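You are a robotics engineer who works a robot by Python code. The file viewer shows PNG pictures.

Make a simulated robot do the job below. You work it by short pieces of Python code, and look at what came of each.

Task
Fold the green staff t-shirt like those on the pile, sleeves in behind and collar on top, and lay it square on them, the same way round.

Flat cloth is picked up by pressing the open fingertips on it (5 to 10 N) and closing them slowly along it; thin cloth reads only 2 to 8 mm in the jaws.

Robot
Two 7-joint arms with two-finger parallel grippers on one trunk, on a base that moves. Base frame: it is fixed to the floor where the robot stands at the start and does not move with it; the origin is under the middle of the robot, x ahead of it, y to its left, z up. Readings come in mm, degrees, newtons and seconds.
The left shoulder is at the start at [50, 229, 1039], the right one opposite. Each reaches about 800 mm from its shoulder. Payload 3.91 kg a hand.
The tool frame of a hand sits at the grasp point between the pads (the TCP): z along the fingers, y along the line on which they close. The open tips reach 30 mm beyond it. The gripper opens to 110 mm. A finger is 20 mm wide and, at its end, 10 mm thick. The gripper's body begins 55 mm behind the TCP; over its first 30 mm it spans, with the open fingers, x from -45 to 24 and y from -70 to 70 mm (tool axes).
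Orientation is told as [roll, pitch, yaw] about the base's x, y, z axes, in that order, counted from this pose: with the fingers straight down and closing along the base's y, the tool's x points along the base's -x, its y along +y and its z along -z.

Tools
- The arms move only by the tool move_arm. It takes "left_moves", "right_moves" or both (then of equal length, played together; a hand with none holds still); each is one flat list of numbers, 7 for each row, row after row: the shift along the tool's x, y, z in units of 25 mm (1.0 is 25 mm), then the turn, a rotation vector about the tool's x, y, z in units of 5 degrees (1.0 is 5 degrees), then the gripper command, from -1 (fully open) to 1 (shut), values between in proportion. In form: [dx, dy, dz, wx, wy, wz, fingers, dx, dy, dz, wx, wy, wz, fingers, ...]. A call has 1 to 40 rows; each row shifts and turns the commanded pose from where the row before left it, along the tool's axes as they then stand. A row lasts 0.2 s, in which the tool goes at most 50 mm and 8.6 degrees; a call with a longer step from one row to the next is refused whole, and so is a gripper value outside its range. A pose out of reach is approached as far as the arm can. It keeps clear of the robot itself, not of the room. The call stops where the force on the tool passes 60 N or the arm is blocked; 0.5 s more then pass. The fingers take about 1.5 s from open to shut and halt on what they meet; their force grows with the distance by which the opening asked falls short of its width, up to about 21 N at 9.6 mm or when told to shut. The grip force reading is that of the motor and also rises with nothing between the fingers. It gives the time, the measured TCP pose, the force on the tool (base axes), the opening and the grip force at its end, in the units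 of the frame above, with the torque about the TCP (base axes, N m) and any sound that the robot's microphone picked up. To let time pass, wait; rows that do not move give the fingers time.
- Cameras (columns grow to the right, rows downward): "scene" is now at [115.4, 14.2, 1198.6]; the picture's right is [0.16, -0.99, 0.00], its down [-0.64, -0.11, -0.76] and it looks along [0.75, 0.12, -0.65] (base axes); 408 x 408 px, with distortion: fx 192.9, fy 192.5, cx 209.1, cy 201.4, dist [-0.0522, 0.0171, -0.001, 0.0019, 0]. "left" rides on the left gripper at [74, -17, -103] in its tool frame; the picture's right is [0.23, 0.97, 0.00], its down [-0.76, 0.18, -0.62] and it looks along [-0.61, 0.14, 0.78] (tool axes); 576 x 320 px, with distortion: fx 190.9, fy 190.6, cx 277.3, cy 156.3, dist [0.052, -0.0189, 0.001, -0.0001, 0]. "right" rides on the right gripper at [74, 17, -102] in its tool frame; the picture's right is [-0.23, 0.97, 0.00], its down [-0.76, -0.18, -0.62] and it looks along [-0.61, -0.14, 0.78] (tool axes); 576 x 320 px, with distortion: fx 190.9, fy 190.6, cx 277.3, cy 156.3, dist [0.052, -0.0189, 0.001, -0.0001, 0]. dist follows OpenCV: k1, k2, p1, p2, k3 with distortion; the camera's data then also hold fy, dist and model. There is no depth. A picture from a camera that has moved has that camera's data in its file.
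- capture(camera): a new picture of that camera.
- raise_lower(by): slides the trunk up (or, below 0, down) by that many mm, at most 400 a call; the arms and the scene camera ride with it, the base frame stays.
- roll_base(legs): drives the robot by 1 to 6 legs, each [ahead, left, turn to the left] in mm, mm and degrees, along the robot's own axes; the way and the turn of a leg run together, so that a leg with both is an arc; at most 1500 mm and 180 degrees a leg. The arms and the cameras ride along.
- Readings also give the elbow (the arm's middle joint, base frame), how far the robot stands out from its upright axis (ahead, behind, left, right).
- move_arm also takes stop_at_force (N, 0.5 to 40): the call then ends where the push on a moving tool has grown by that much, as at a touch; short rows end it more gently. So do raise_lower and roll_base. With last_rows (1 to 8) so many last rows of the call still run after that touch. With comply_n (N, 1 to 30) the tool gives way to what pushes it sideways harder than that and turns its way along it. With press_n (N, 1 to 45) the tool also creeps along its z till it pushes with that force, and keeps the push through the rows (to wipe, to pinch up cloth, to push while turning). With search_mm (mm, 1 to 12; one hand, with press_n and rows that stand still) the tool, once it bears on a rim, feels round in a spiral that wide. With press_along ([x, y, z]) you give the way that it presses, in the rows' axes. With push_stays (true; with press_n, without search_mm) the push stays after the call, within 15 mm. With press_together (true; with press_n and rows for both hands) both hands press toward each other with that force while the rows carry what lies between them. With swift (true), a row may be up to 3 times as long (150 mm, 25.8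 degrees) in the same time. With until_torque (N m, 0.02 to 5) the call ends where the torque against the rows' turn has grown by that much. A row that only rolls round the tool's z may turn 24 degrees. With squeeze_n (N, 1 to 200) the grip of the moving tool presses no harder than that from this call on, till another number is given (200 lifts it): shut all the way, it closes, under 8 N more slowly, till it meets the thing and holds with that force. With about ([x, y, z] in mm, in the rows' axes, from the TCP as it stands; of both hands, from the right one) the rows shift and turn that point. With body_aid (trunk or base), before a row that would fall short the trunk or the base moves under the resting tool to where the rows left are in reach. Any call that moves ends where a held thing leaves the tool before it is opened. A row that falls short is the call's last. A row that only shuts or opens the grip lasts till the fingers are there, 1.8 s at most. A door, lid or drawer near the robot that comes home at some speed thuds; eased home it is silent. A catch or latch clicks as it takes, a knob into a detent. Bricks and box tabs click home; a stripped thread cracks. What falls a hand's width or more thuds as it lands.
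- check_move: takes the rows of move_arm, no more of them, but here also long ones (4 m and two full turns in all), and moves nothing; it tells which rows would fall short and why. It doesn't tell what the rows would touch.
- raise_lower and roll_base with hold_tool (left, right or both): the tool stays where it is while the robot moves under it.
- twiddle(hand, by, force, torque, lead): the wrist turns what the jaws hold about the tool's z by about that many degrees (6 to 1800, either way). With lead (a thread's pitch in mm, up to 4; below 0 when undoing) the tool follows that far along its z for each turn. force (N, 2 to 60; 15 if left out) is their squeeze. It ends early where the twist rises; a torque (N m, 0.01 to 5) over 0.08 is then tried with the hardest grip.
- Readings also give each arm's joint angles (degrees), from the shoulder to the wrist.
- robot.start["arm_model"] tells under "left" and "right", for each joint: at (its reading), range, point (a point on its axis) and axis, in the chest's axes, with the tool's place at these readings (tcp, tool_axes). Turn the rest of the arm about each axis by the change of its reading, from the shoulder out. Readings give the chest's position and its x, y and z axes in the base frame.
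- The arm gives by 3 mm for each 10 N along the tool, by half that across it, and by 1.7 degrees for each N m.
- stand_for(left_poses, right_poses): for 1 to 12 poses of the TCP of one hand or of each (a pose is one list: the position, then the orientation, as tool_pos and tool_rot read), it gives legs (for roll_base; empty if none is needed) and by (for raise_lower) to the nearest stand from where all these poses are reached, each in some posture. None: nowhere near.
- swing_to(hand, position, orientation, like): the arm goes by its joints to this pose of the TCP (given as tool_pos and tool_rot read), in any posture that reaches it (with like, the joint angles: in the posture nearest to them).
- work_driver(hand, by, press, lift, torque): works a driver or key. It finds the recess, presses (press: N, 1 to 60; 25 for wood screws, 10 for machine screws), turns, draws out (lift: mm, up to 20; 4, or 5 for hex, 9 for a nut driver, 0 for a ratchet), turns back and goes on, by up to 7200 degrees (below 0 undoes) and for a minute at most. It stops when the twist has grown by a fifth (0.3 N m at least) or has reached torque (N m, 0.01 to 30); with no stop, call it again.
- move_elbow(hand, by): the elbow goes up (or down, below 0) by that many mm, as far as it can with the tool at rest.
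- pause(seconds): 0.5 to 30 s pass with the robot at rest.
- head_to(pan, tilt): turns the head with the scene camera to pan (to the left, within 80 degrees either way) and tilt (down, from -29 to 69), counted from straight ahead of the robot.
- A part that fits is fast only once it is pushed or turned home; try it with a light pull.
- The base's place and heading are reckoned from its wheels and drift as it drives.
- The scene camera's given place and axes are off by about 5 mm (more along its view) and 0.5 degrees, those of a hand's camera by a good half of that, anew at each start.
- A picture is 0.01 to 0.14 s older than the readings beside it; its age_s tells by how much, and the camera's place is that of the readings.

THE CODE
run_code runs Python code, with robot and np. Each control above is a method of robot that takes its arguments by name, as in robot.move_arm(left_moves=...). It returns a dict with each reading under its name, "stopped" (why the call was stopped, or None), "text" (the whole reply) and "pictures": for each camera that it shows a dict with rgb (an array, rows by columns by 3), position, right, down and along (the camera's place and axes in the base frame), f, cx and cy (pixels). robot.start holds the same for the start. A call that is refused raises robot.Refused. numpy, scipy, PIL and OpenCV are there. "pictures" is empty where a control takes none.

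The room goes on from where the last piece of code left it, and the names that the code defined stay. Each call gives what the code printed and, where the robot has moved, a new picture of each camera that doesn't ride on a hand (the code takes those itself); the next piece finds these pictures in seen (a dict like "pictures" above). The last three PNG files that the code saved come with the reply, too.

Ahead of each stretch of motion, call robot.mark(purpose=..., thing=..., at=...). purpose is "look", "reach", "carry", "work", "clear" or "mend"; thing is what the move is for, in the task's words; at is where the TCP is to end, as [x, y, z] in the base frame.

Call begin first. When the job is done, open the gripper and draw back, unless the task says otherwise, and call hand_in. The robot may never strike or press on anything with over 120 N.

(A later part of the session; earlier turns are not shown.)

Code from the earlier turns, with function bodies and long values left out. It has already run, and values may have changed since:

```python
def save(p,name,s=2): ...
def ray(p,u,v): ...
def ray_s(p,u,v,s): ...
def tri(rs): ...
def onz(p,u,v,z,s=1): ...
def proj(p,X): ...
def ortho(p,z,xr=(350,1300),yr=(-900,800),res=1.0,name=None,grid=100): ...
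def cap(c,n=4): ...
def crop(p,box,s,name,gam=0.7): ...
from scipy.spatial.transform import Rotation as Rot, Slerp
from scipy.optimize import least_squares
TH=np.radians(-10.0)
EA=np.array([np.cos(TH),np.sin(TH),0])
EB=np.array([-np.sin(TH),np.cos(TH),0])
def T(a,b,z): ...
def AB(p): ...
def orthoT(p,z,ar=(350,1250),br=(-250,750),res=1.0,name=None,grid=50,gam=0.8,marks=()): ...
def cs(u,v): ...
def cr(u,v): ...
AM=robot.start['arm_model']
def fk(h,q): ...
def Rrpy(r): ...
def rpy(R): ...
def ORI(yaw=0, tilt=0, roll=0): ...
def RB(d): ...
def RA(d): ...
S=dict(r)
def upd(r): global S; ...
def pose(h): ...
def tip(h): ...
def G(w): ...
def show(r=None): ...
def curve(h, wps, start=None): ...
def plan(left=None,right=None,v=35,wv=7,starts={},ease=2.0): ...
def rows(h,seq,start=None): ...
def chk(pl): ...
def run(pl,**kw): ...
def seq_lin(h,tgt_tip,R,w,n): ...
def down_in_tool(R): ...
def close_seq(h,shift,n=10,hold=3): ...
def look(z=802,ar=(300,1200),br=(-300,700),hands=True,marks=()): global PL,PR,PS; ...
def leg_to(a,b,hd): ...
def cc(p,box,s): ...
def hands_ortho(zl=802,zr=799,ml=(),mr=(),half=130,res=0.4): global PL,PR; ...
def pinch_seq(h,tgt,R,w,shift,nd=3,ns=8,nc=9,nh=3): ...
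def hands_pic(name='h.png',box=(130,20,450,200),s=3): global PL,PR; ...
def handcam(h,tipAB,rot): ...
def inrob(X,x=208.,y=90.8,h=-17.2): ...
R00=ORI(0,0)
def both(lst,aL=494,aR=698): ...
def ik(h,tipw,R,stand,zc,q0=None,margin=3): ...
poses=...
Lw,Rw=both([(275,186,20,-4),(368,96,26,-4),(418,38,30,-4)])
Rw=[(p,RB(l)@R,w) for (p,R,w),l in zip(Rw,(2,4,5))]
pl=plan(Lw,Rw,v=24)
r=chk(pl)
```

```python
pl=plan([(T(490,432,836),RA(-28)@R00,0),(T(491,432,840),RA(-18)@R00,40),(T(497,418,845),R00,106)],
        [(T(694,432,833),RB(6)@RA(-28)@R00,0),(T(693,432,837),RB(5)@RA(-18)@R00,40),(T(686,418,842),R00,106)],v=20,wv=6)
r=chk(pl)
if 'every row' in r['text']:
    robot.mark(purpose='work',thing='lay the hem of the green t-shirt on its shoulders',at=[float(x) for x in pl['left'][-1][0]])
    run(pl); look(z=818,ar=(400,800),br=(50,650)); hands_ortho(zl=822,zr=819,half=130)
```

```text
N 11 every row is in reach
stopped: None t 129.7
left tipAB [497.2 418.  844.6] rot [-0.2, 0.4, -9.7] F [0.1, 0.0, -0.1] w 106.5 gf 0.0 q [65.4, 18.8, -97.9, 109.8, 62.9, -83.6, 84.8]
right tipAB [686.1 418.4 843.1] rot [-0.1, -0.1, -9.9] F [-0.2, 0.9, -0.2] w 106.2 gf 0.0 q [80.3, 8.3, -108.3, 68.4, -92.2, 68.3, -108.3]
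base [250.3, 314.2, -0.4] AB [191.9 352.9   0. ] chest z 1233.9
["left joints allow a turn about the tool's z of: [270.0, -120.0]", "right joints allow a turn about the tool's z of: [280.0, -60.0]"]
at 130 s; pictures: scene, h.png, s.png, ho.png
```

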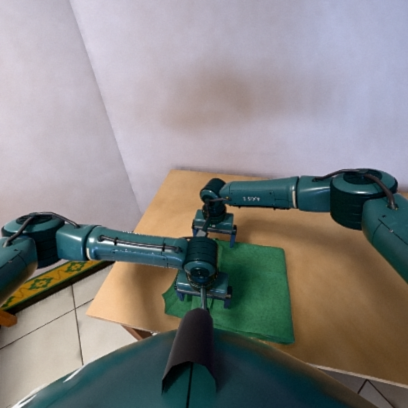

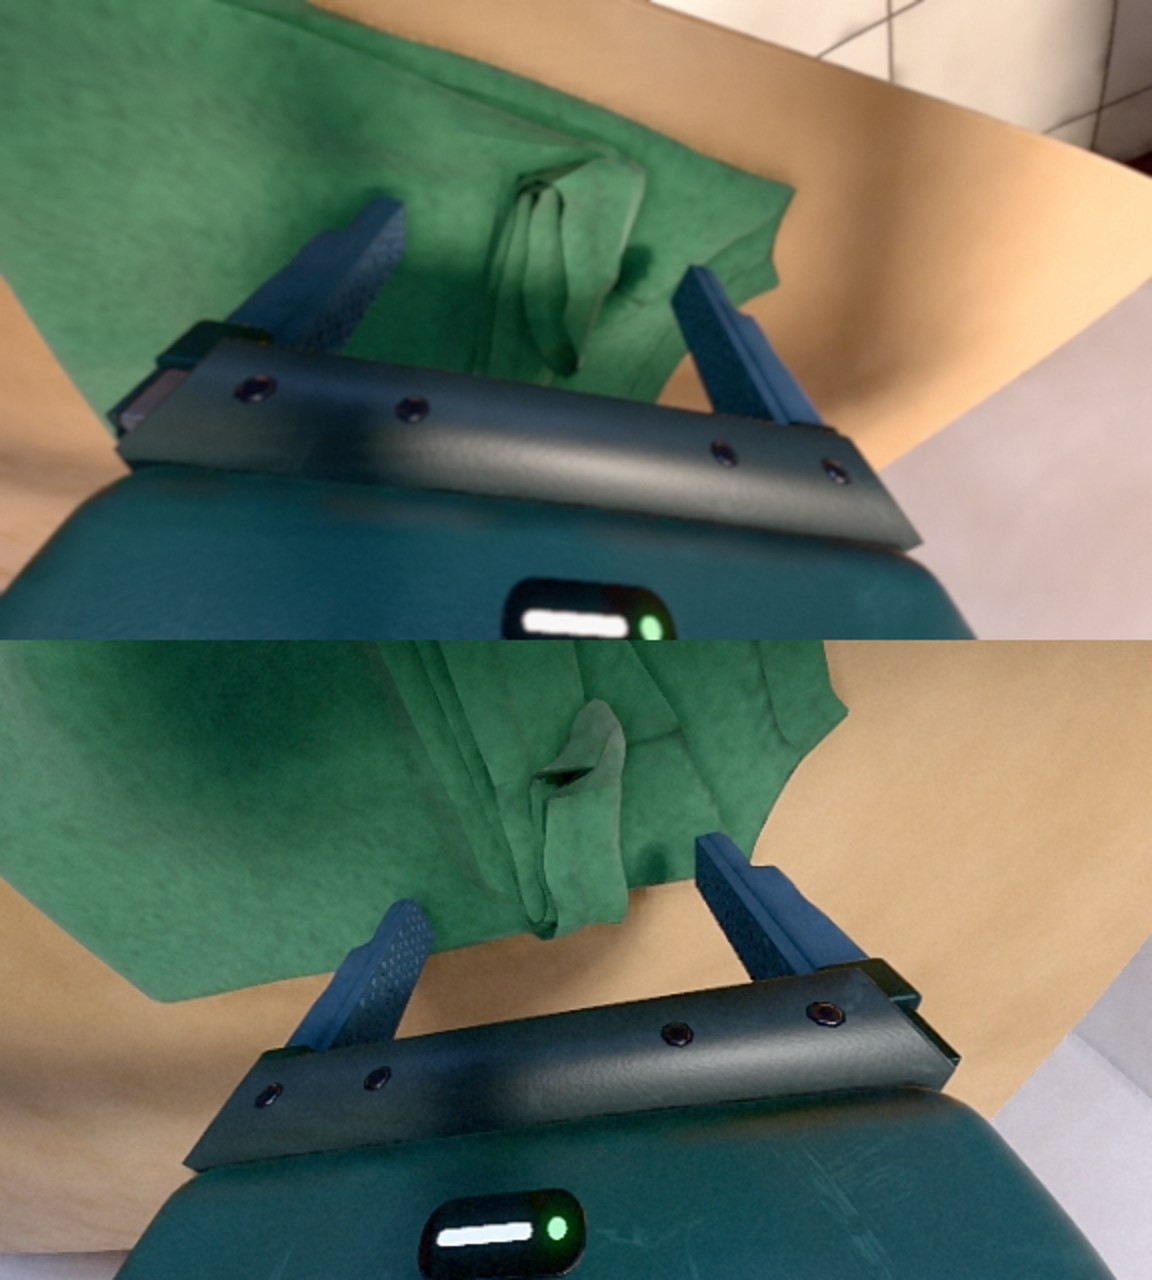

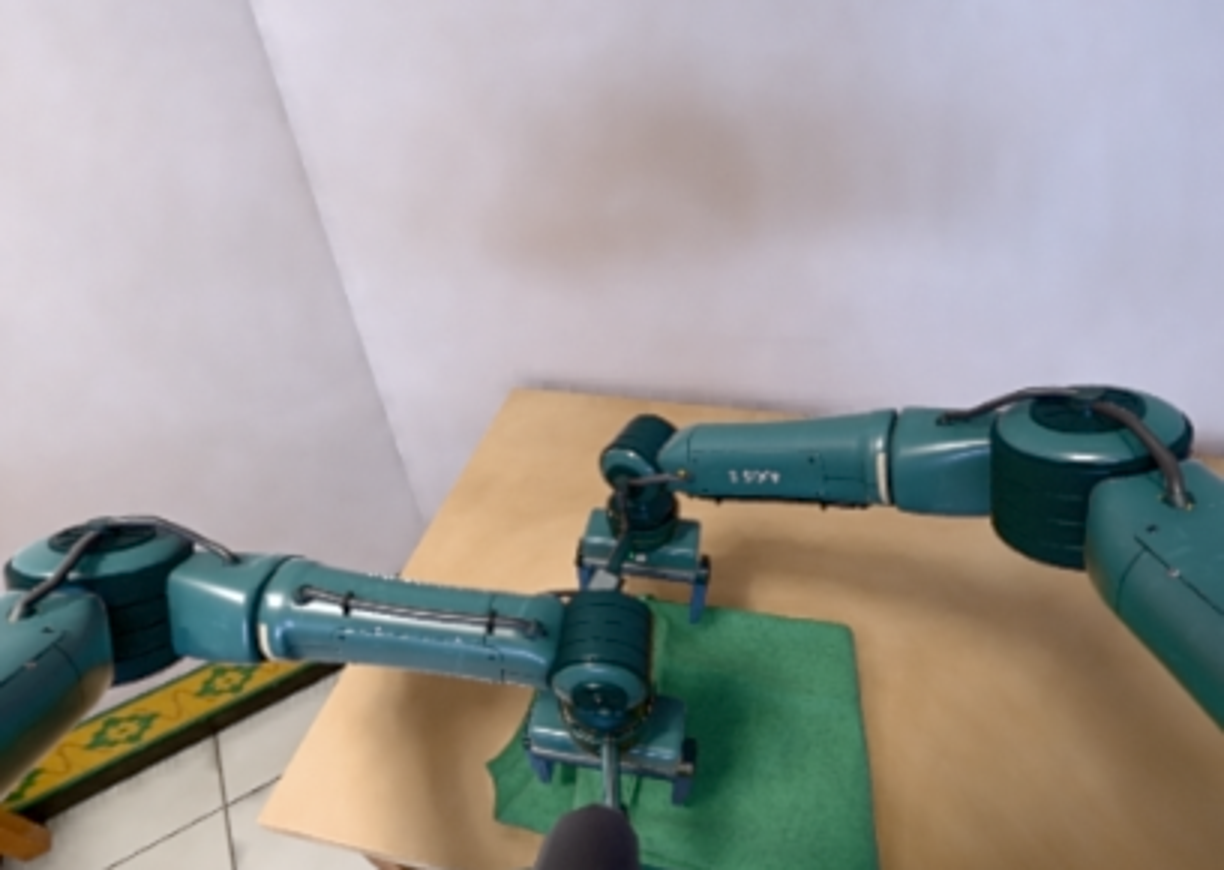

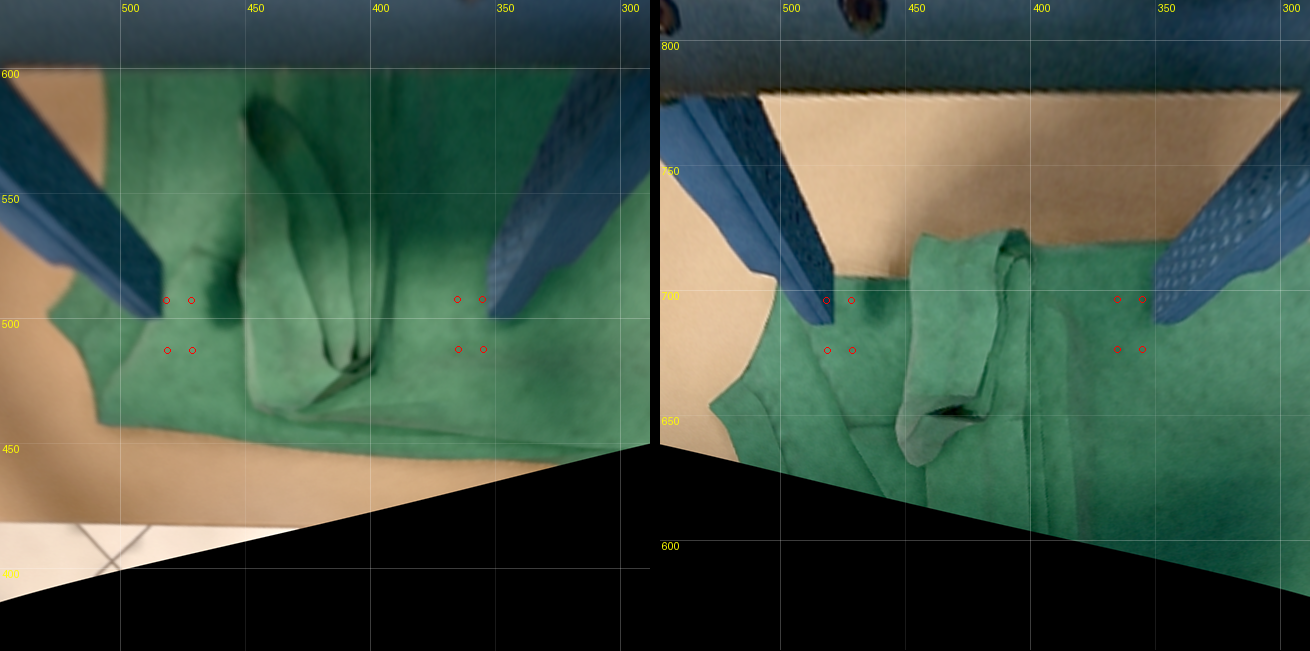

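```python
def by_rear(a,b,z,R,w,sgn=-1): # tip centre from the pad edge of the finger on the -y (sgn=-1) side
    return T(a,b,z)-sgn*(w/2)*R[:,1]
Rw15=RA(14)@R00
Lw=[(by_rear(500,372,818.5,Rw15,106),Rw15,106),(by_rear(500,450,818.5,Rw15,106),Rw15,106),(by_rear(500,512,818,Rw15,106),Rw15,106),(T(500,545,868),RA(8)@R00,80)]
Rw=[(by_rear(683,368,816,Rw15,106),Rw15,106),(by_rear(683,446,816,Rw15,106),Rw15,106),(by_rear(683,508,815.5,Rw15,106),Rw15,106),(T(683,535,866),RA(10)@R00,80)]
pl=plan(Lw,Rw,v=14,wv=5)
r=chk(pl)
if 'every row' in r['text']:
    robot.mark(purpose='work',thing='smooth the hem of the green t-shirt flat',at=[float(x) for x in pl['left'][-1][0]])
    run(pl); look(z=818,ar=(400,800),br=(50,650))
```

```text
N 19 every row is in reach
stopped: None t 133.9
left tipAB [500.2 544.9 868.6] rot [8.3, -0.3, -10.3] F [0.1, 0.2, -0.1] w 81.3 gf 0.0 q [72.9, 36.3, -101.4, 119.3, 64.9, -86.7, 77.1]
right tipAB [683.5 535.1 865.4] rot [9.9, 0.0, -10.3] F [-0.1, 0.1, -0.1] w 81.3 gf 0.1 q [77.8, -5.6, -101.9, 52.1, -89.5, 65.0, -112.0]
base [250.3, 314.2, -0.4] AB [191.9 352.9   0. ] chest z 1233.9
["left joints allow a turn about the tool's z of: [260.0, -100.0]", "right joints allow a turn about the tool's z of: [280.0, -60.0]"]
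at 134 s; pictures: scene, o.png, h.png, s.png
```

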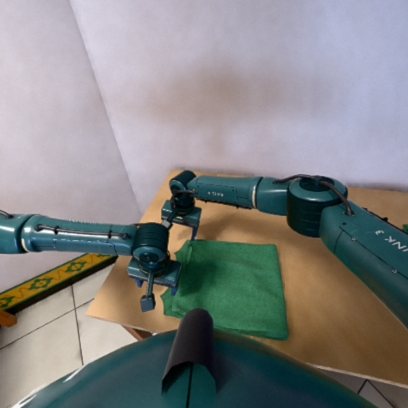

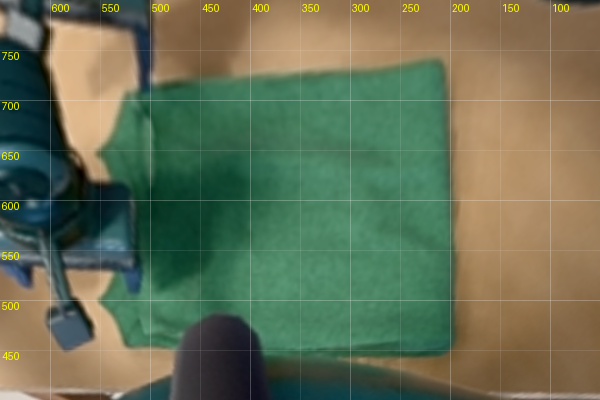

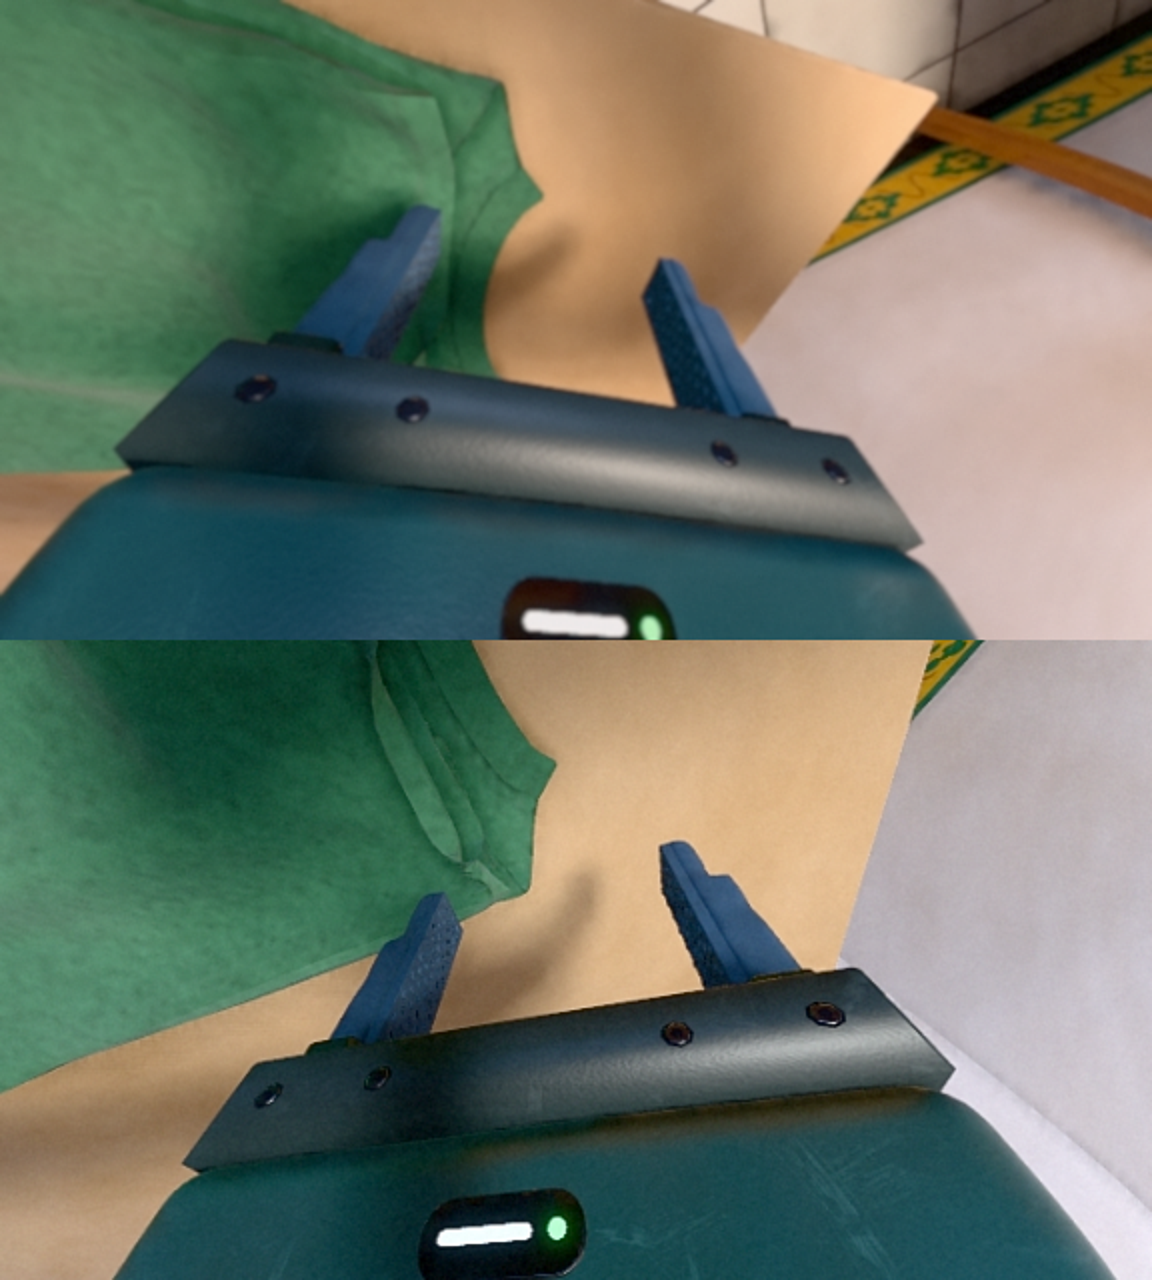

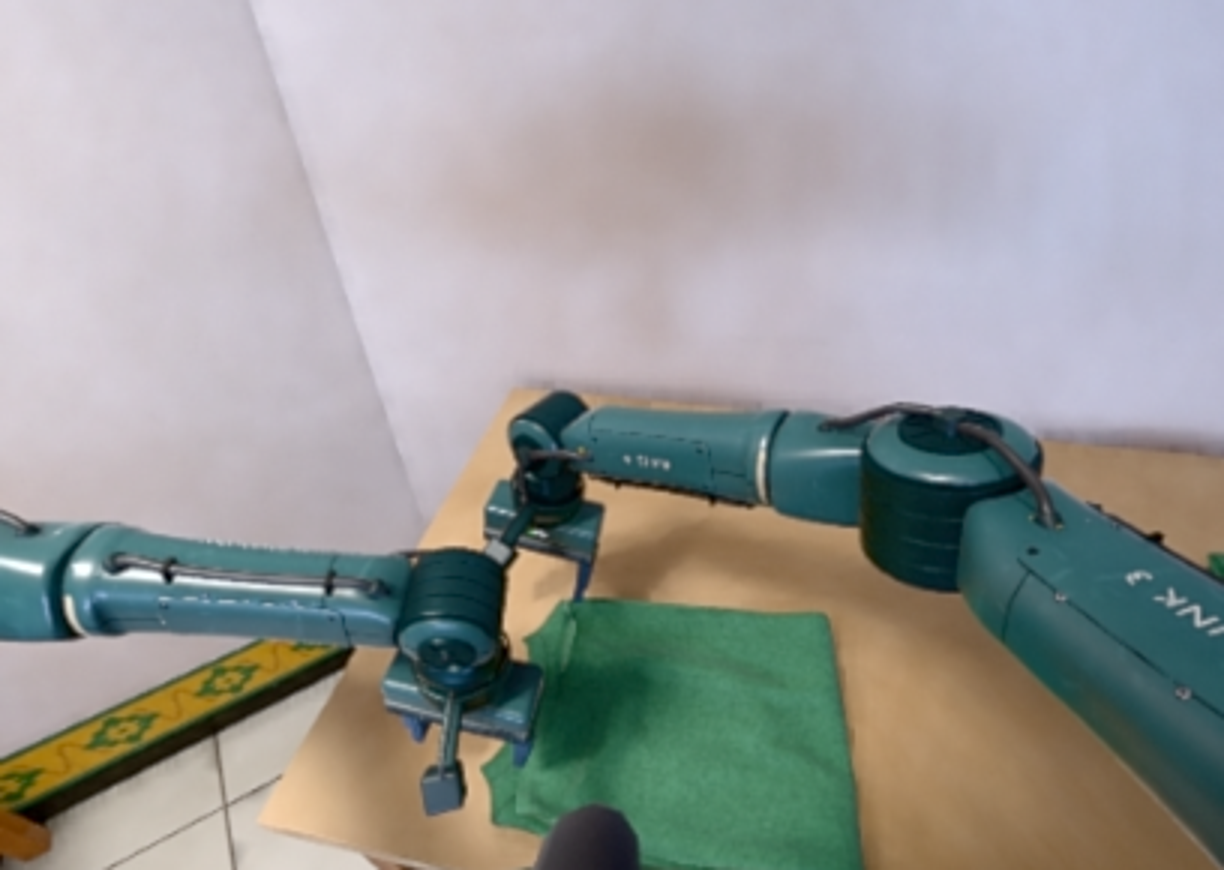

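```python
PS=cap('scene',8); PR=cap('right',6)
orthoT(PS,815,ar=(400,780),br=(140,620),res=0.45,name='o.png',gam=0.7)
crop(PR,(130,0,330,160),6,'c1.png',0.6)
```

```text
at 134 s; pictures: o.png, c1.png
```

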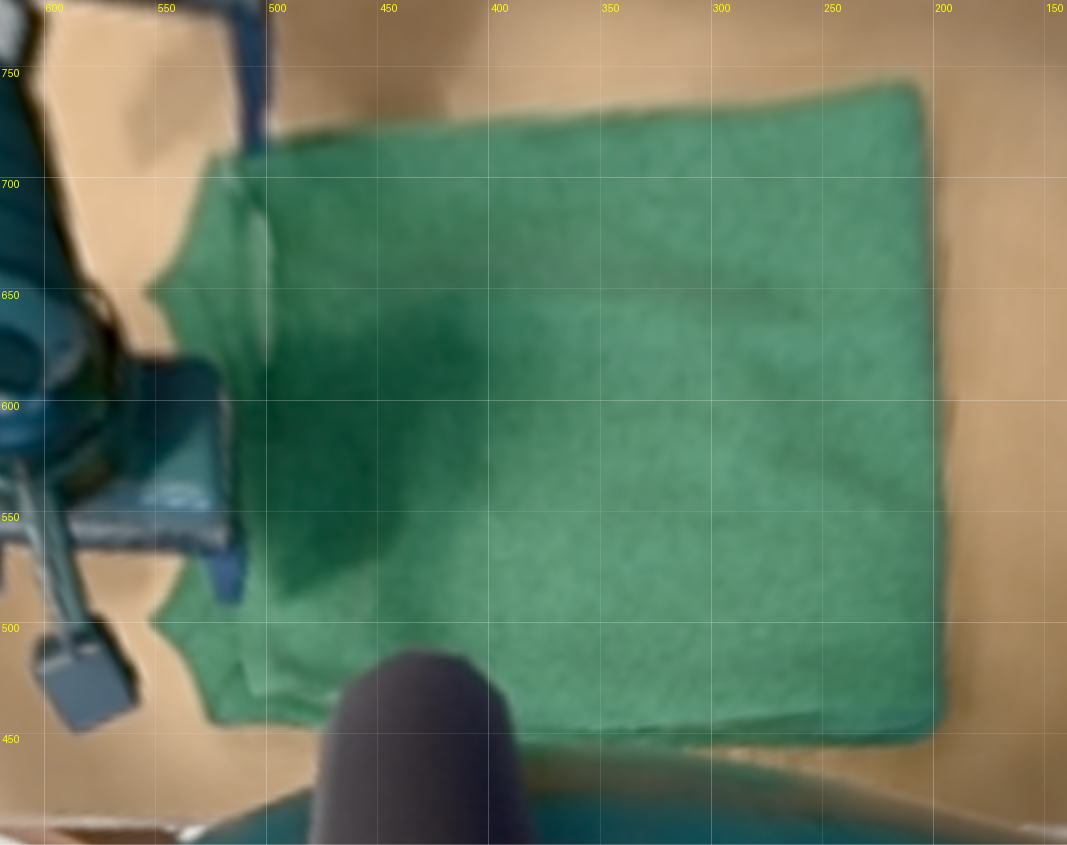

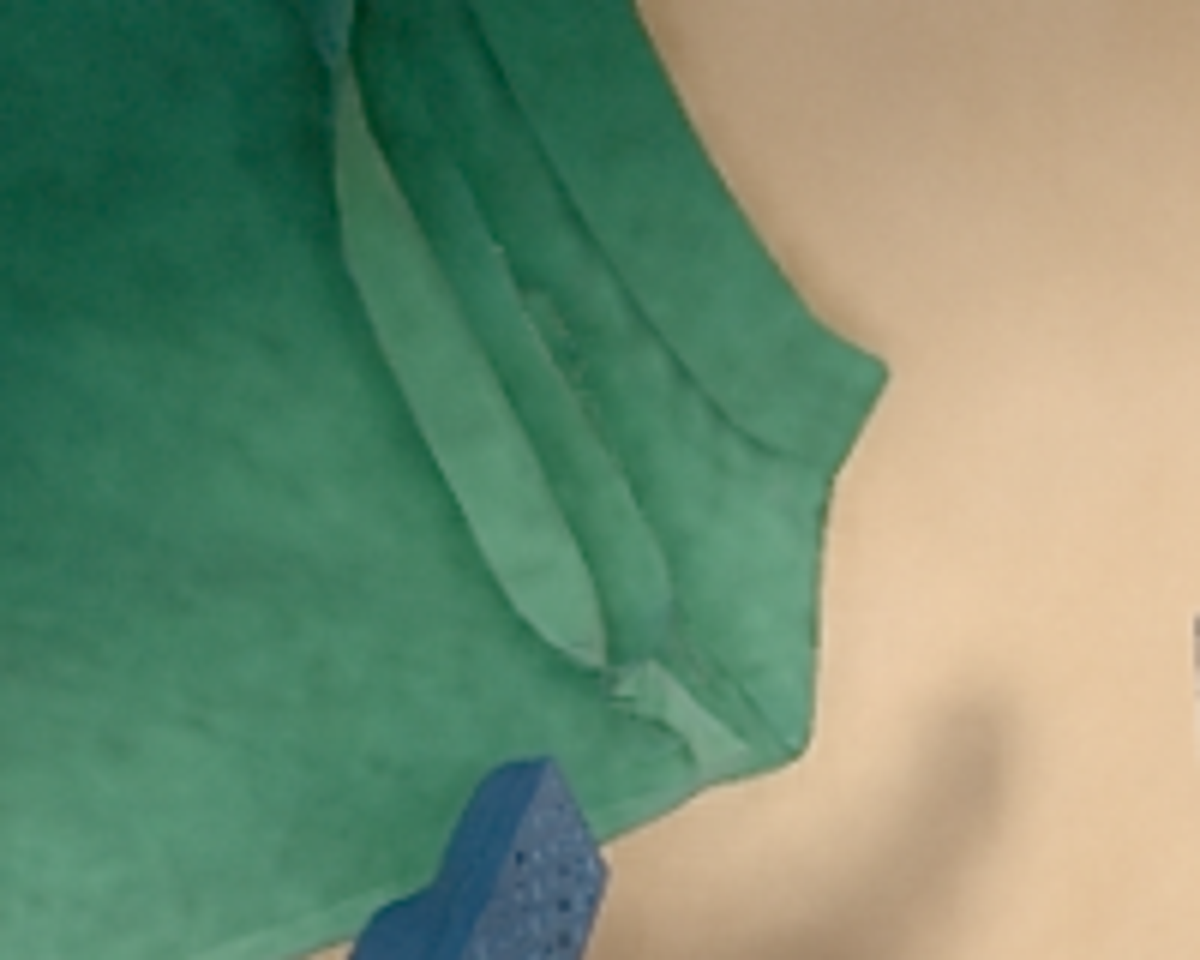

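```python
Rz90=ORI(-90,0)
for zc in(1234,1150,1120):
    st=(190,-400,0); out={}
    for k,(a,z,t) in {'hang':(490,1205,0),'mid':(690,1050,5),'end':(828,885,12),'sweep':(905,866,28)}.items():
        out[k]=[round(ik(h,T(a,-400+s*113,z),RB(t)@Rz90,st,zc,q0=q)[0]) for h,s,q in(('left',1,[110,45,-115,90,90,-80,-30]),('right',-1,[110,45,-115,90,-80,80,-30]))]
    print(zc,out)
pl=plan([(T(490,380,880),RA(3)@R00,65),(T(481,245,868),R00,58),(T(480,220,846),R00,56)],
        [(T(695,380,878),RA(3)@R00,65),(T(705,250,866),R00,58),(T(706,226,843),R00,56)],v=40)
r=chk(pl)
if 'every row' in r['text']:
    robot.mark(purpose='reach',thing='fold of the folded green t-shirt',at=[float(x) for x in pl['left'][-1][0]])
    run(pl); hands_ortho(zl=810,zr=807,half=100,res=0.32); hands_pic(box=(100,0,480,220))
```

```text
1234 {'hang': [0, 0], 'mid': [0, 0], 'end': [0, 0], 'sweep': [0, 0]}
1150 {'hang': [0, 0], 'mid': [0, 0], 'end': [0, 0], 'sweep': [0, 0]}
1120 {'hang': [0, 0], 'mid': [0, 0], 'end': [0, 0], 'sweep': [0, 0]}
N 11 every row is in reach
stopped: None t 136.6
left tipAB [480.4 219.8 847.4] rot [-0.3, 0.2, -10.1] F [0.0, -0.1, 0.1] w 55.5 gf 0.1 q [63.2, -17.5, -99.3, 80.4, 65.1, -84.9, 91.3]
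right tipAB [705.6 225.8 842.1] rot [0.4, 0.0, -9.9] F [0.2, 0.3, -0.2] w 55.2 gf 0.0 q [82.4, 38.5, -110.6, 86.3, -94.7, 64.1, -120.6]
base [250.3, 314.2, -0.4] AB [191.9 352.9   0. ] chest z 1234.0
["left joints allow a turn about the tool's z of: [260.0, -90.0]", "right joints allow a turn about the tool's z of: [290.0, -50.0]"]
at 137 s; pictures: scene, ho.png, h.png
```

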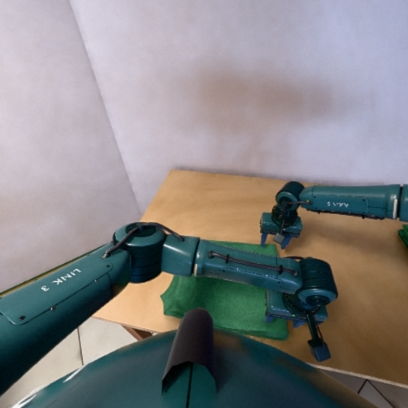

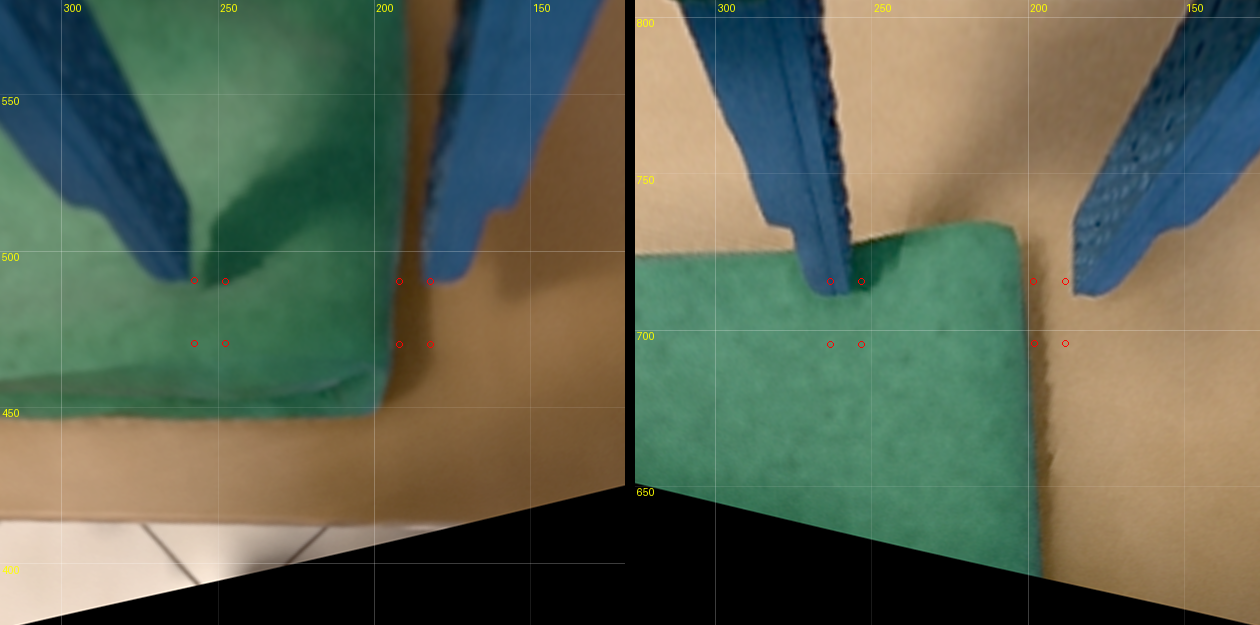

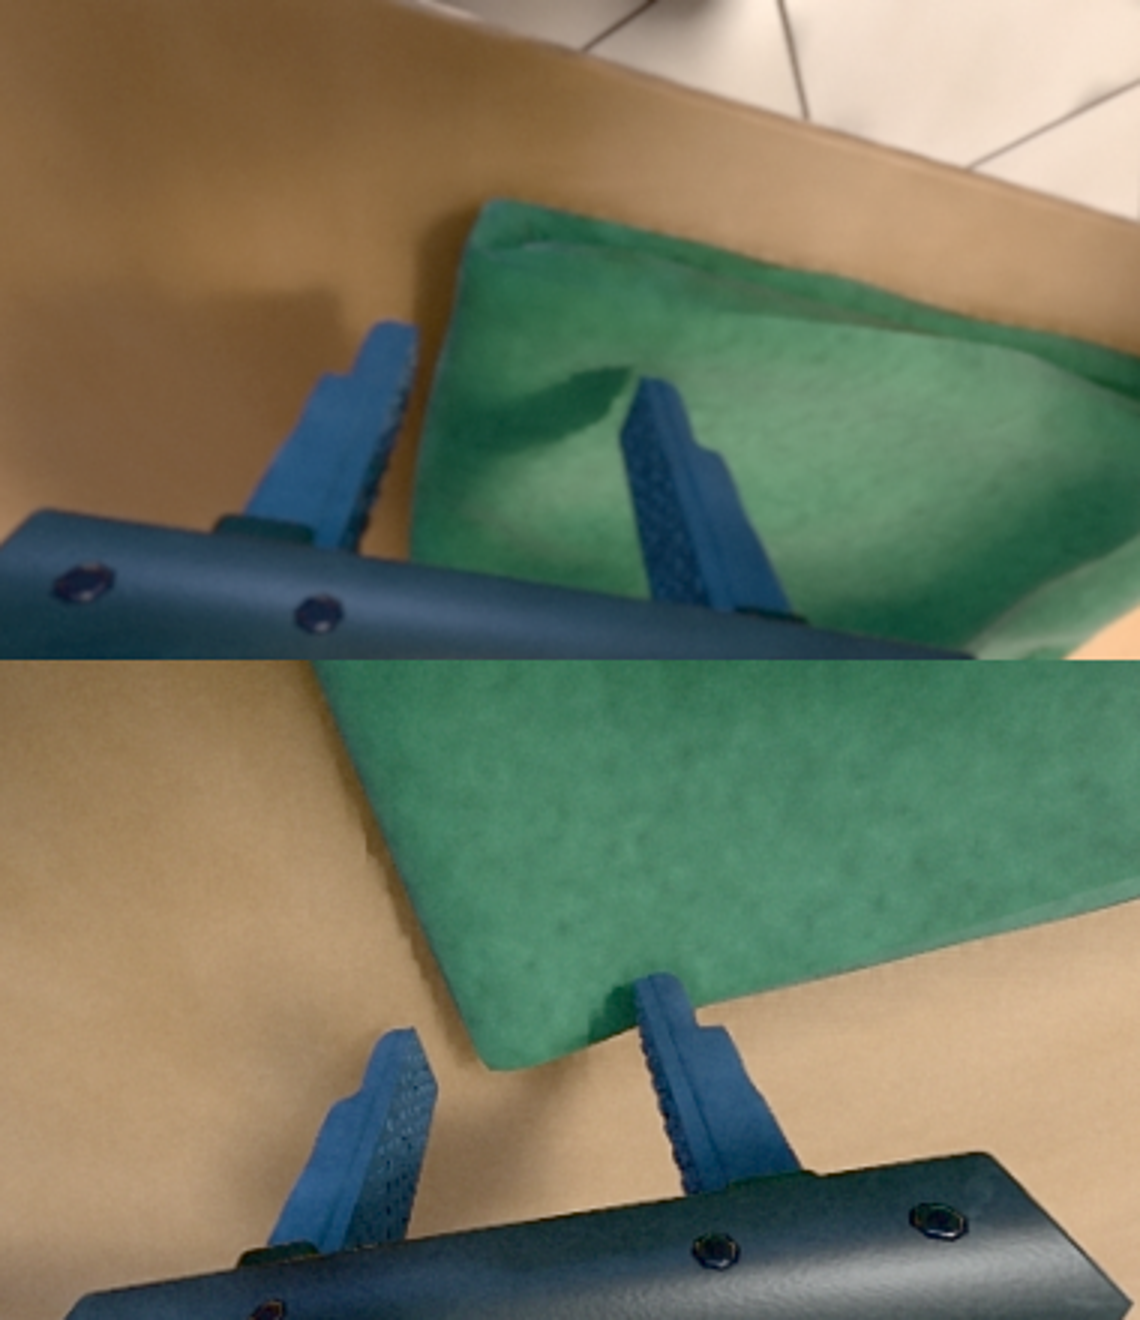

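```python
pl={'left':pinch_seq('left',T(486,216,821),R00,56,19*EB,nd=4,ns=9,nc=10),'right':pinch_seq('right',T(694,225,818),R00,56,19*EB,nd=4,ns=9,nc=10)}
robot.mark(purpose='work',thing='pinch the fold of the folded green t-shirt',at=[float(x) for x in pl['left'][-1][0]-[0,0,14]])
run(pl,press_n=8)
hands_pic(box=(130,20,450,200),s=3)
```

```text
stopped: None t 142.0
left tipAB [485.8 233.4 806.8] rot [-0.5, -0.1, -10.0] F [0.3, -2.3, 8.2] w 12.3 gf 19.7 q [59.6, -15.3, -102.2, 77.9, 61.7, -80.8, 89.0]
right tipAB [694.4 243.5 803.6] rot [-0.1, 0.1, -10.0] F [-1.2, -1.9, 7.2] w 8.7 gf 21.1 q [77.9, 34.4, -111.4, 83.3, -97.7, 61.2, -117.5]
base [250.3, 314.2, -0.4] AB [191.9 352.9   0. ] chest z 1234.0
["left joints allow a turn about the tool's z of: [260.0, -100.0]", "right joints allow a turn about the tool's z of: [290.0, -50.0]"]
at 142 s; pictures: scene, h.png
```

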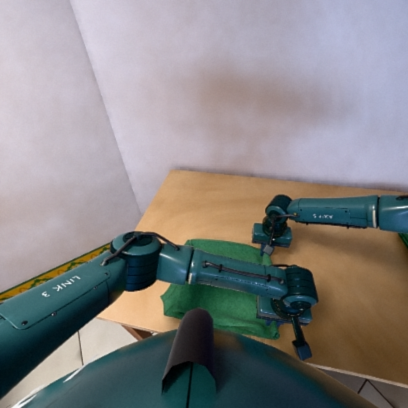

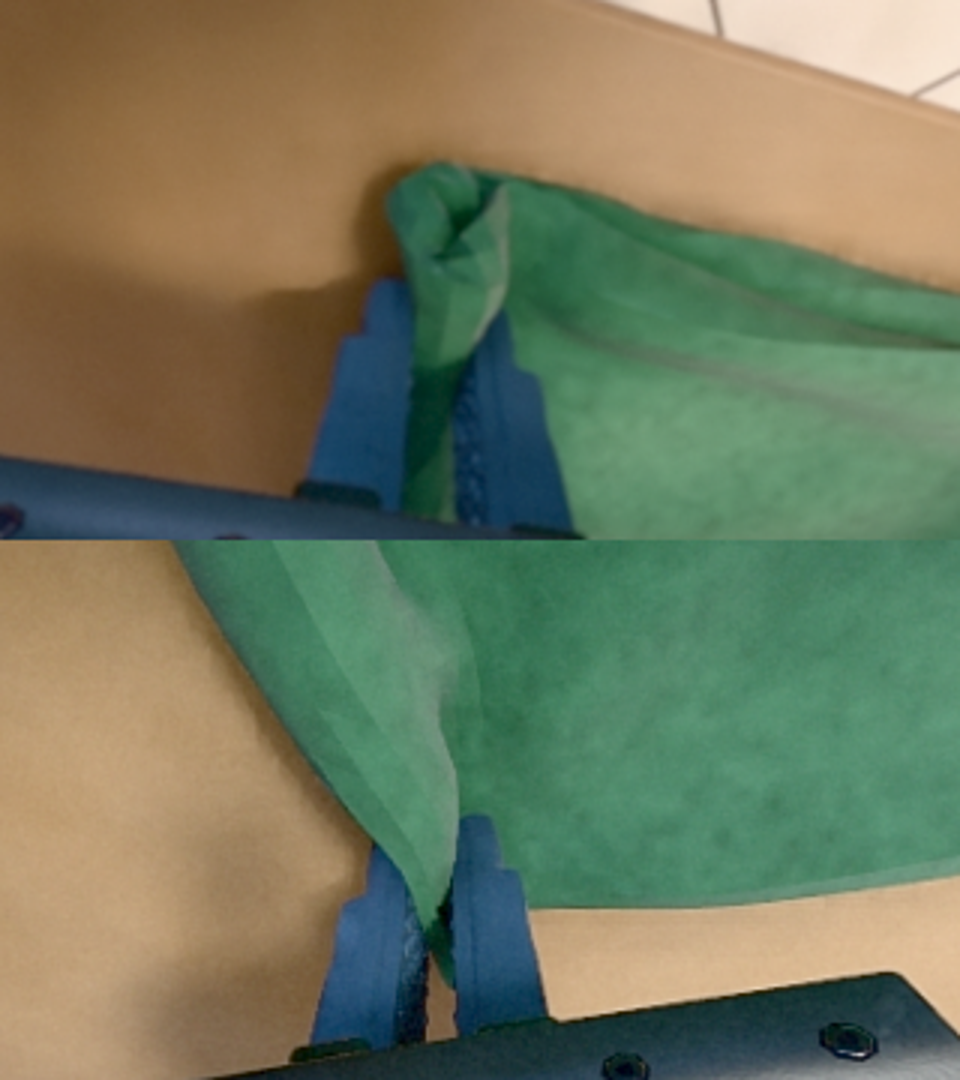

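```python
pl=plan([(T(488,250,870),R00,0),(T(492,300,1000),R00,0)],[(T(696,258,867),R00,0),(T(700,304,998),R00,0)],v=24)
r=chk(pl)
if 'every row' in r['text']:
    robot.mark(purpose='carry',thing='folded green t-shirt',at=[float(x) for x in pl['left'][-1][0]])
    run(pl); look(z=812,ar=(400,800),br=(50,650))
```

```text
N 11 every row is in reach
stopped: None t 144.8
left tipAB [492.3 300.6 996.5] rot [0.5, -0.2, -10.0] F [0.6, -0.2, -0.6] w 12.0 gf 19.4 q [79.8, -4.0, -85.4, 102.8, 81.0, -98.0, 96.3]
right tipAB [699.6 305.  994.4] rot [-0.2, 0.1, -10.1] F [0.0, 0.6, -0.7] w 8.4 gf 21.3 q [96.4, 31.3, -102.5, 90.5, -84.5, 81.1, -112.2]
base [250.3, 314.2, -0.4] AB [191.9 352.9   0. ] chest z 1234.0
["left joints allow a turn about the tool's z of: [270.0, -80.0]", "right joints allow a turn about the tool's z of: [300.0, -60.0]"]
at 145 s; pictures: scene, o.png, h.png, s.png
```

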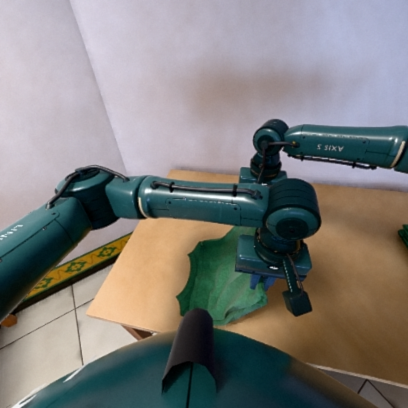

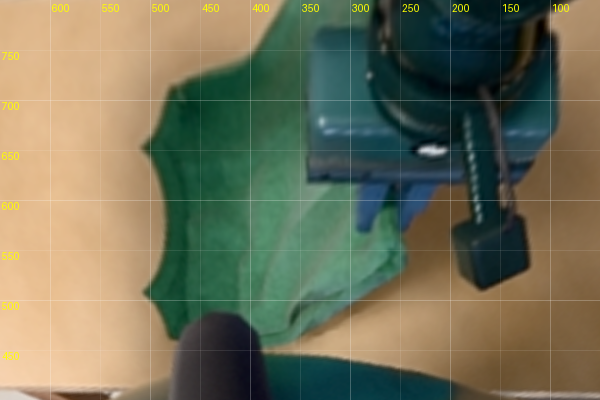

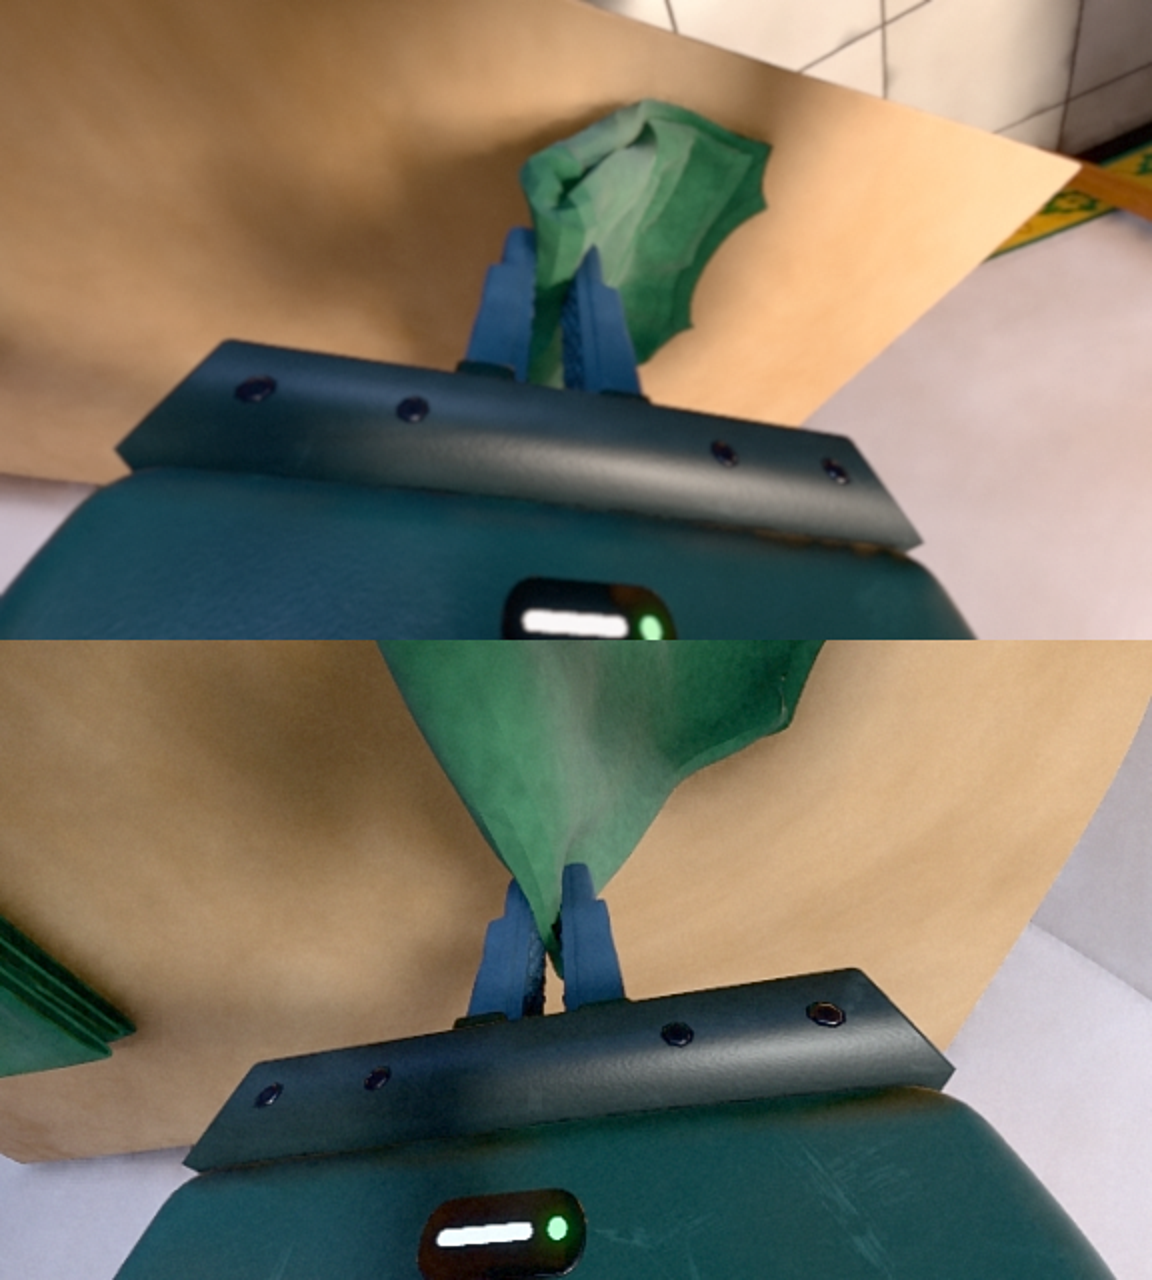

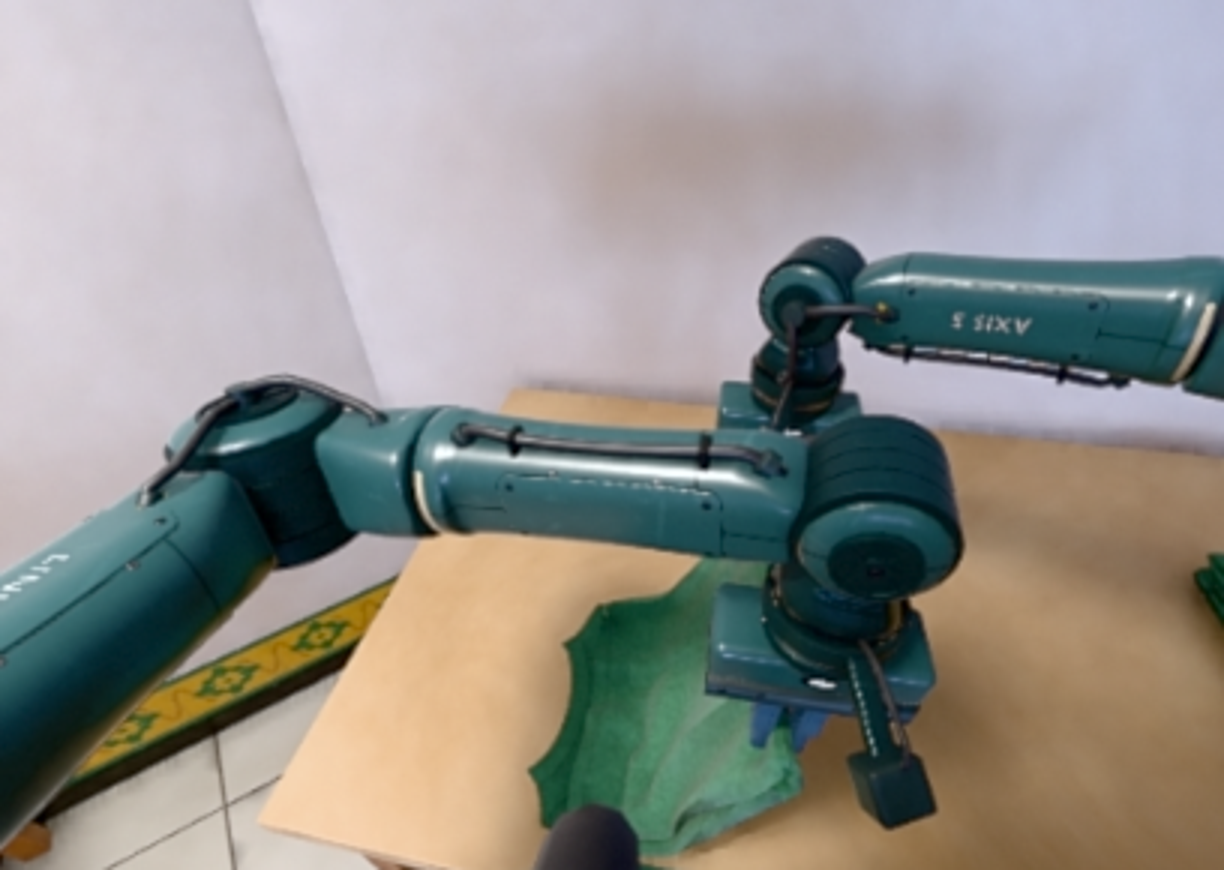

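```python
HD=np.linalg.norm((tip('left')-tip('right'))[:2])/2; print(HD)
def pair(a,b,z,yaw,tilt=0,w=0,dz=2.0):
    R=RB(tilt)@ORI(yaw,0); u=np.cos(np.radians(yaw))*EA+np.sin(np.radians(yaw))*EB; c=T(a,b,z)
    return (c-HD*u+[0,0,dz/2],R,w),(c+HD*u-[0,0,dz/2],R,w)
def pairs(lst): 
    q=[pair(*x) for x in lst]; return [x[0] for x in q],[x[1] for x in q]
pl=plan(*pairs([(598,330,1105,0),(590,348,1168,-14),(568,368,1188,-36),(535,390,1194,-59),(503,405,1195,-80.4)]),v=26,wv=5)
r=chk(pl)
if 'every row' in r['text']:
    robot.mark(purpose='carry',thing='folded green t-shirt',at=[float(x) for x in pl['left'][-1][0]])
    run(pl); PS=cap('scene'); save(PS,'s.png',3); hands_pic(box=(0,0,576,220),s=2); print(leg_to(188,-400,0),S['stands out'])
```

```text
103.65460857478821
N 23 every row is in reach
stopped: None t 150.4
left tipAB [ 484.9  506.5 1196.5] rot [-0.1, 0.0, -90.2] F [0.5, -0.3, -0.6] w 10.8 gf 16.3 q [114.4, 35.4, -79.2, 117.8, 120.0, -101.6, -2.3]
right tipAB [ 520.8  301.6 1193.9] rot [0.1, 0.1, -90.2] F [0.3, 0.6, -0.8] w 7.8 gf 20.5 q [128.9, 37.0, -95.6, 118.5, -54.4, 91.3, -9.8]
base [250.3, 314.2, -0.4] AB [191.9 352.9   0. ] chest z 1233.7
["left joints allow a turn about the tool's z of: [170.0, -210.0]", "right joints allow a turn about the tool's z of: [210.0, -170.0]"]
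[-67.00193480398418, -750.7987154288221, -9.6] [380.0, 300.0, 450.0, 460.0]
at 151 s; pictures: scene, s.png, h.png
```

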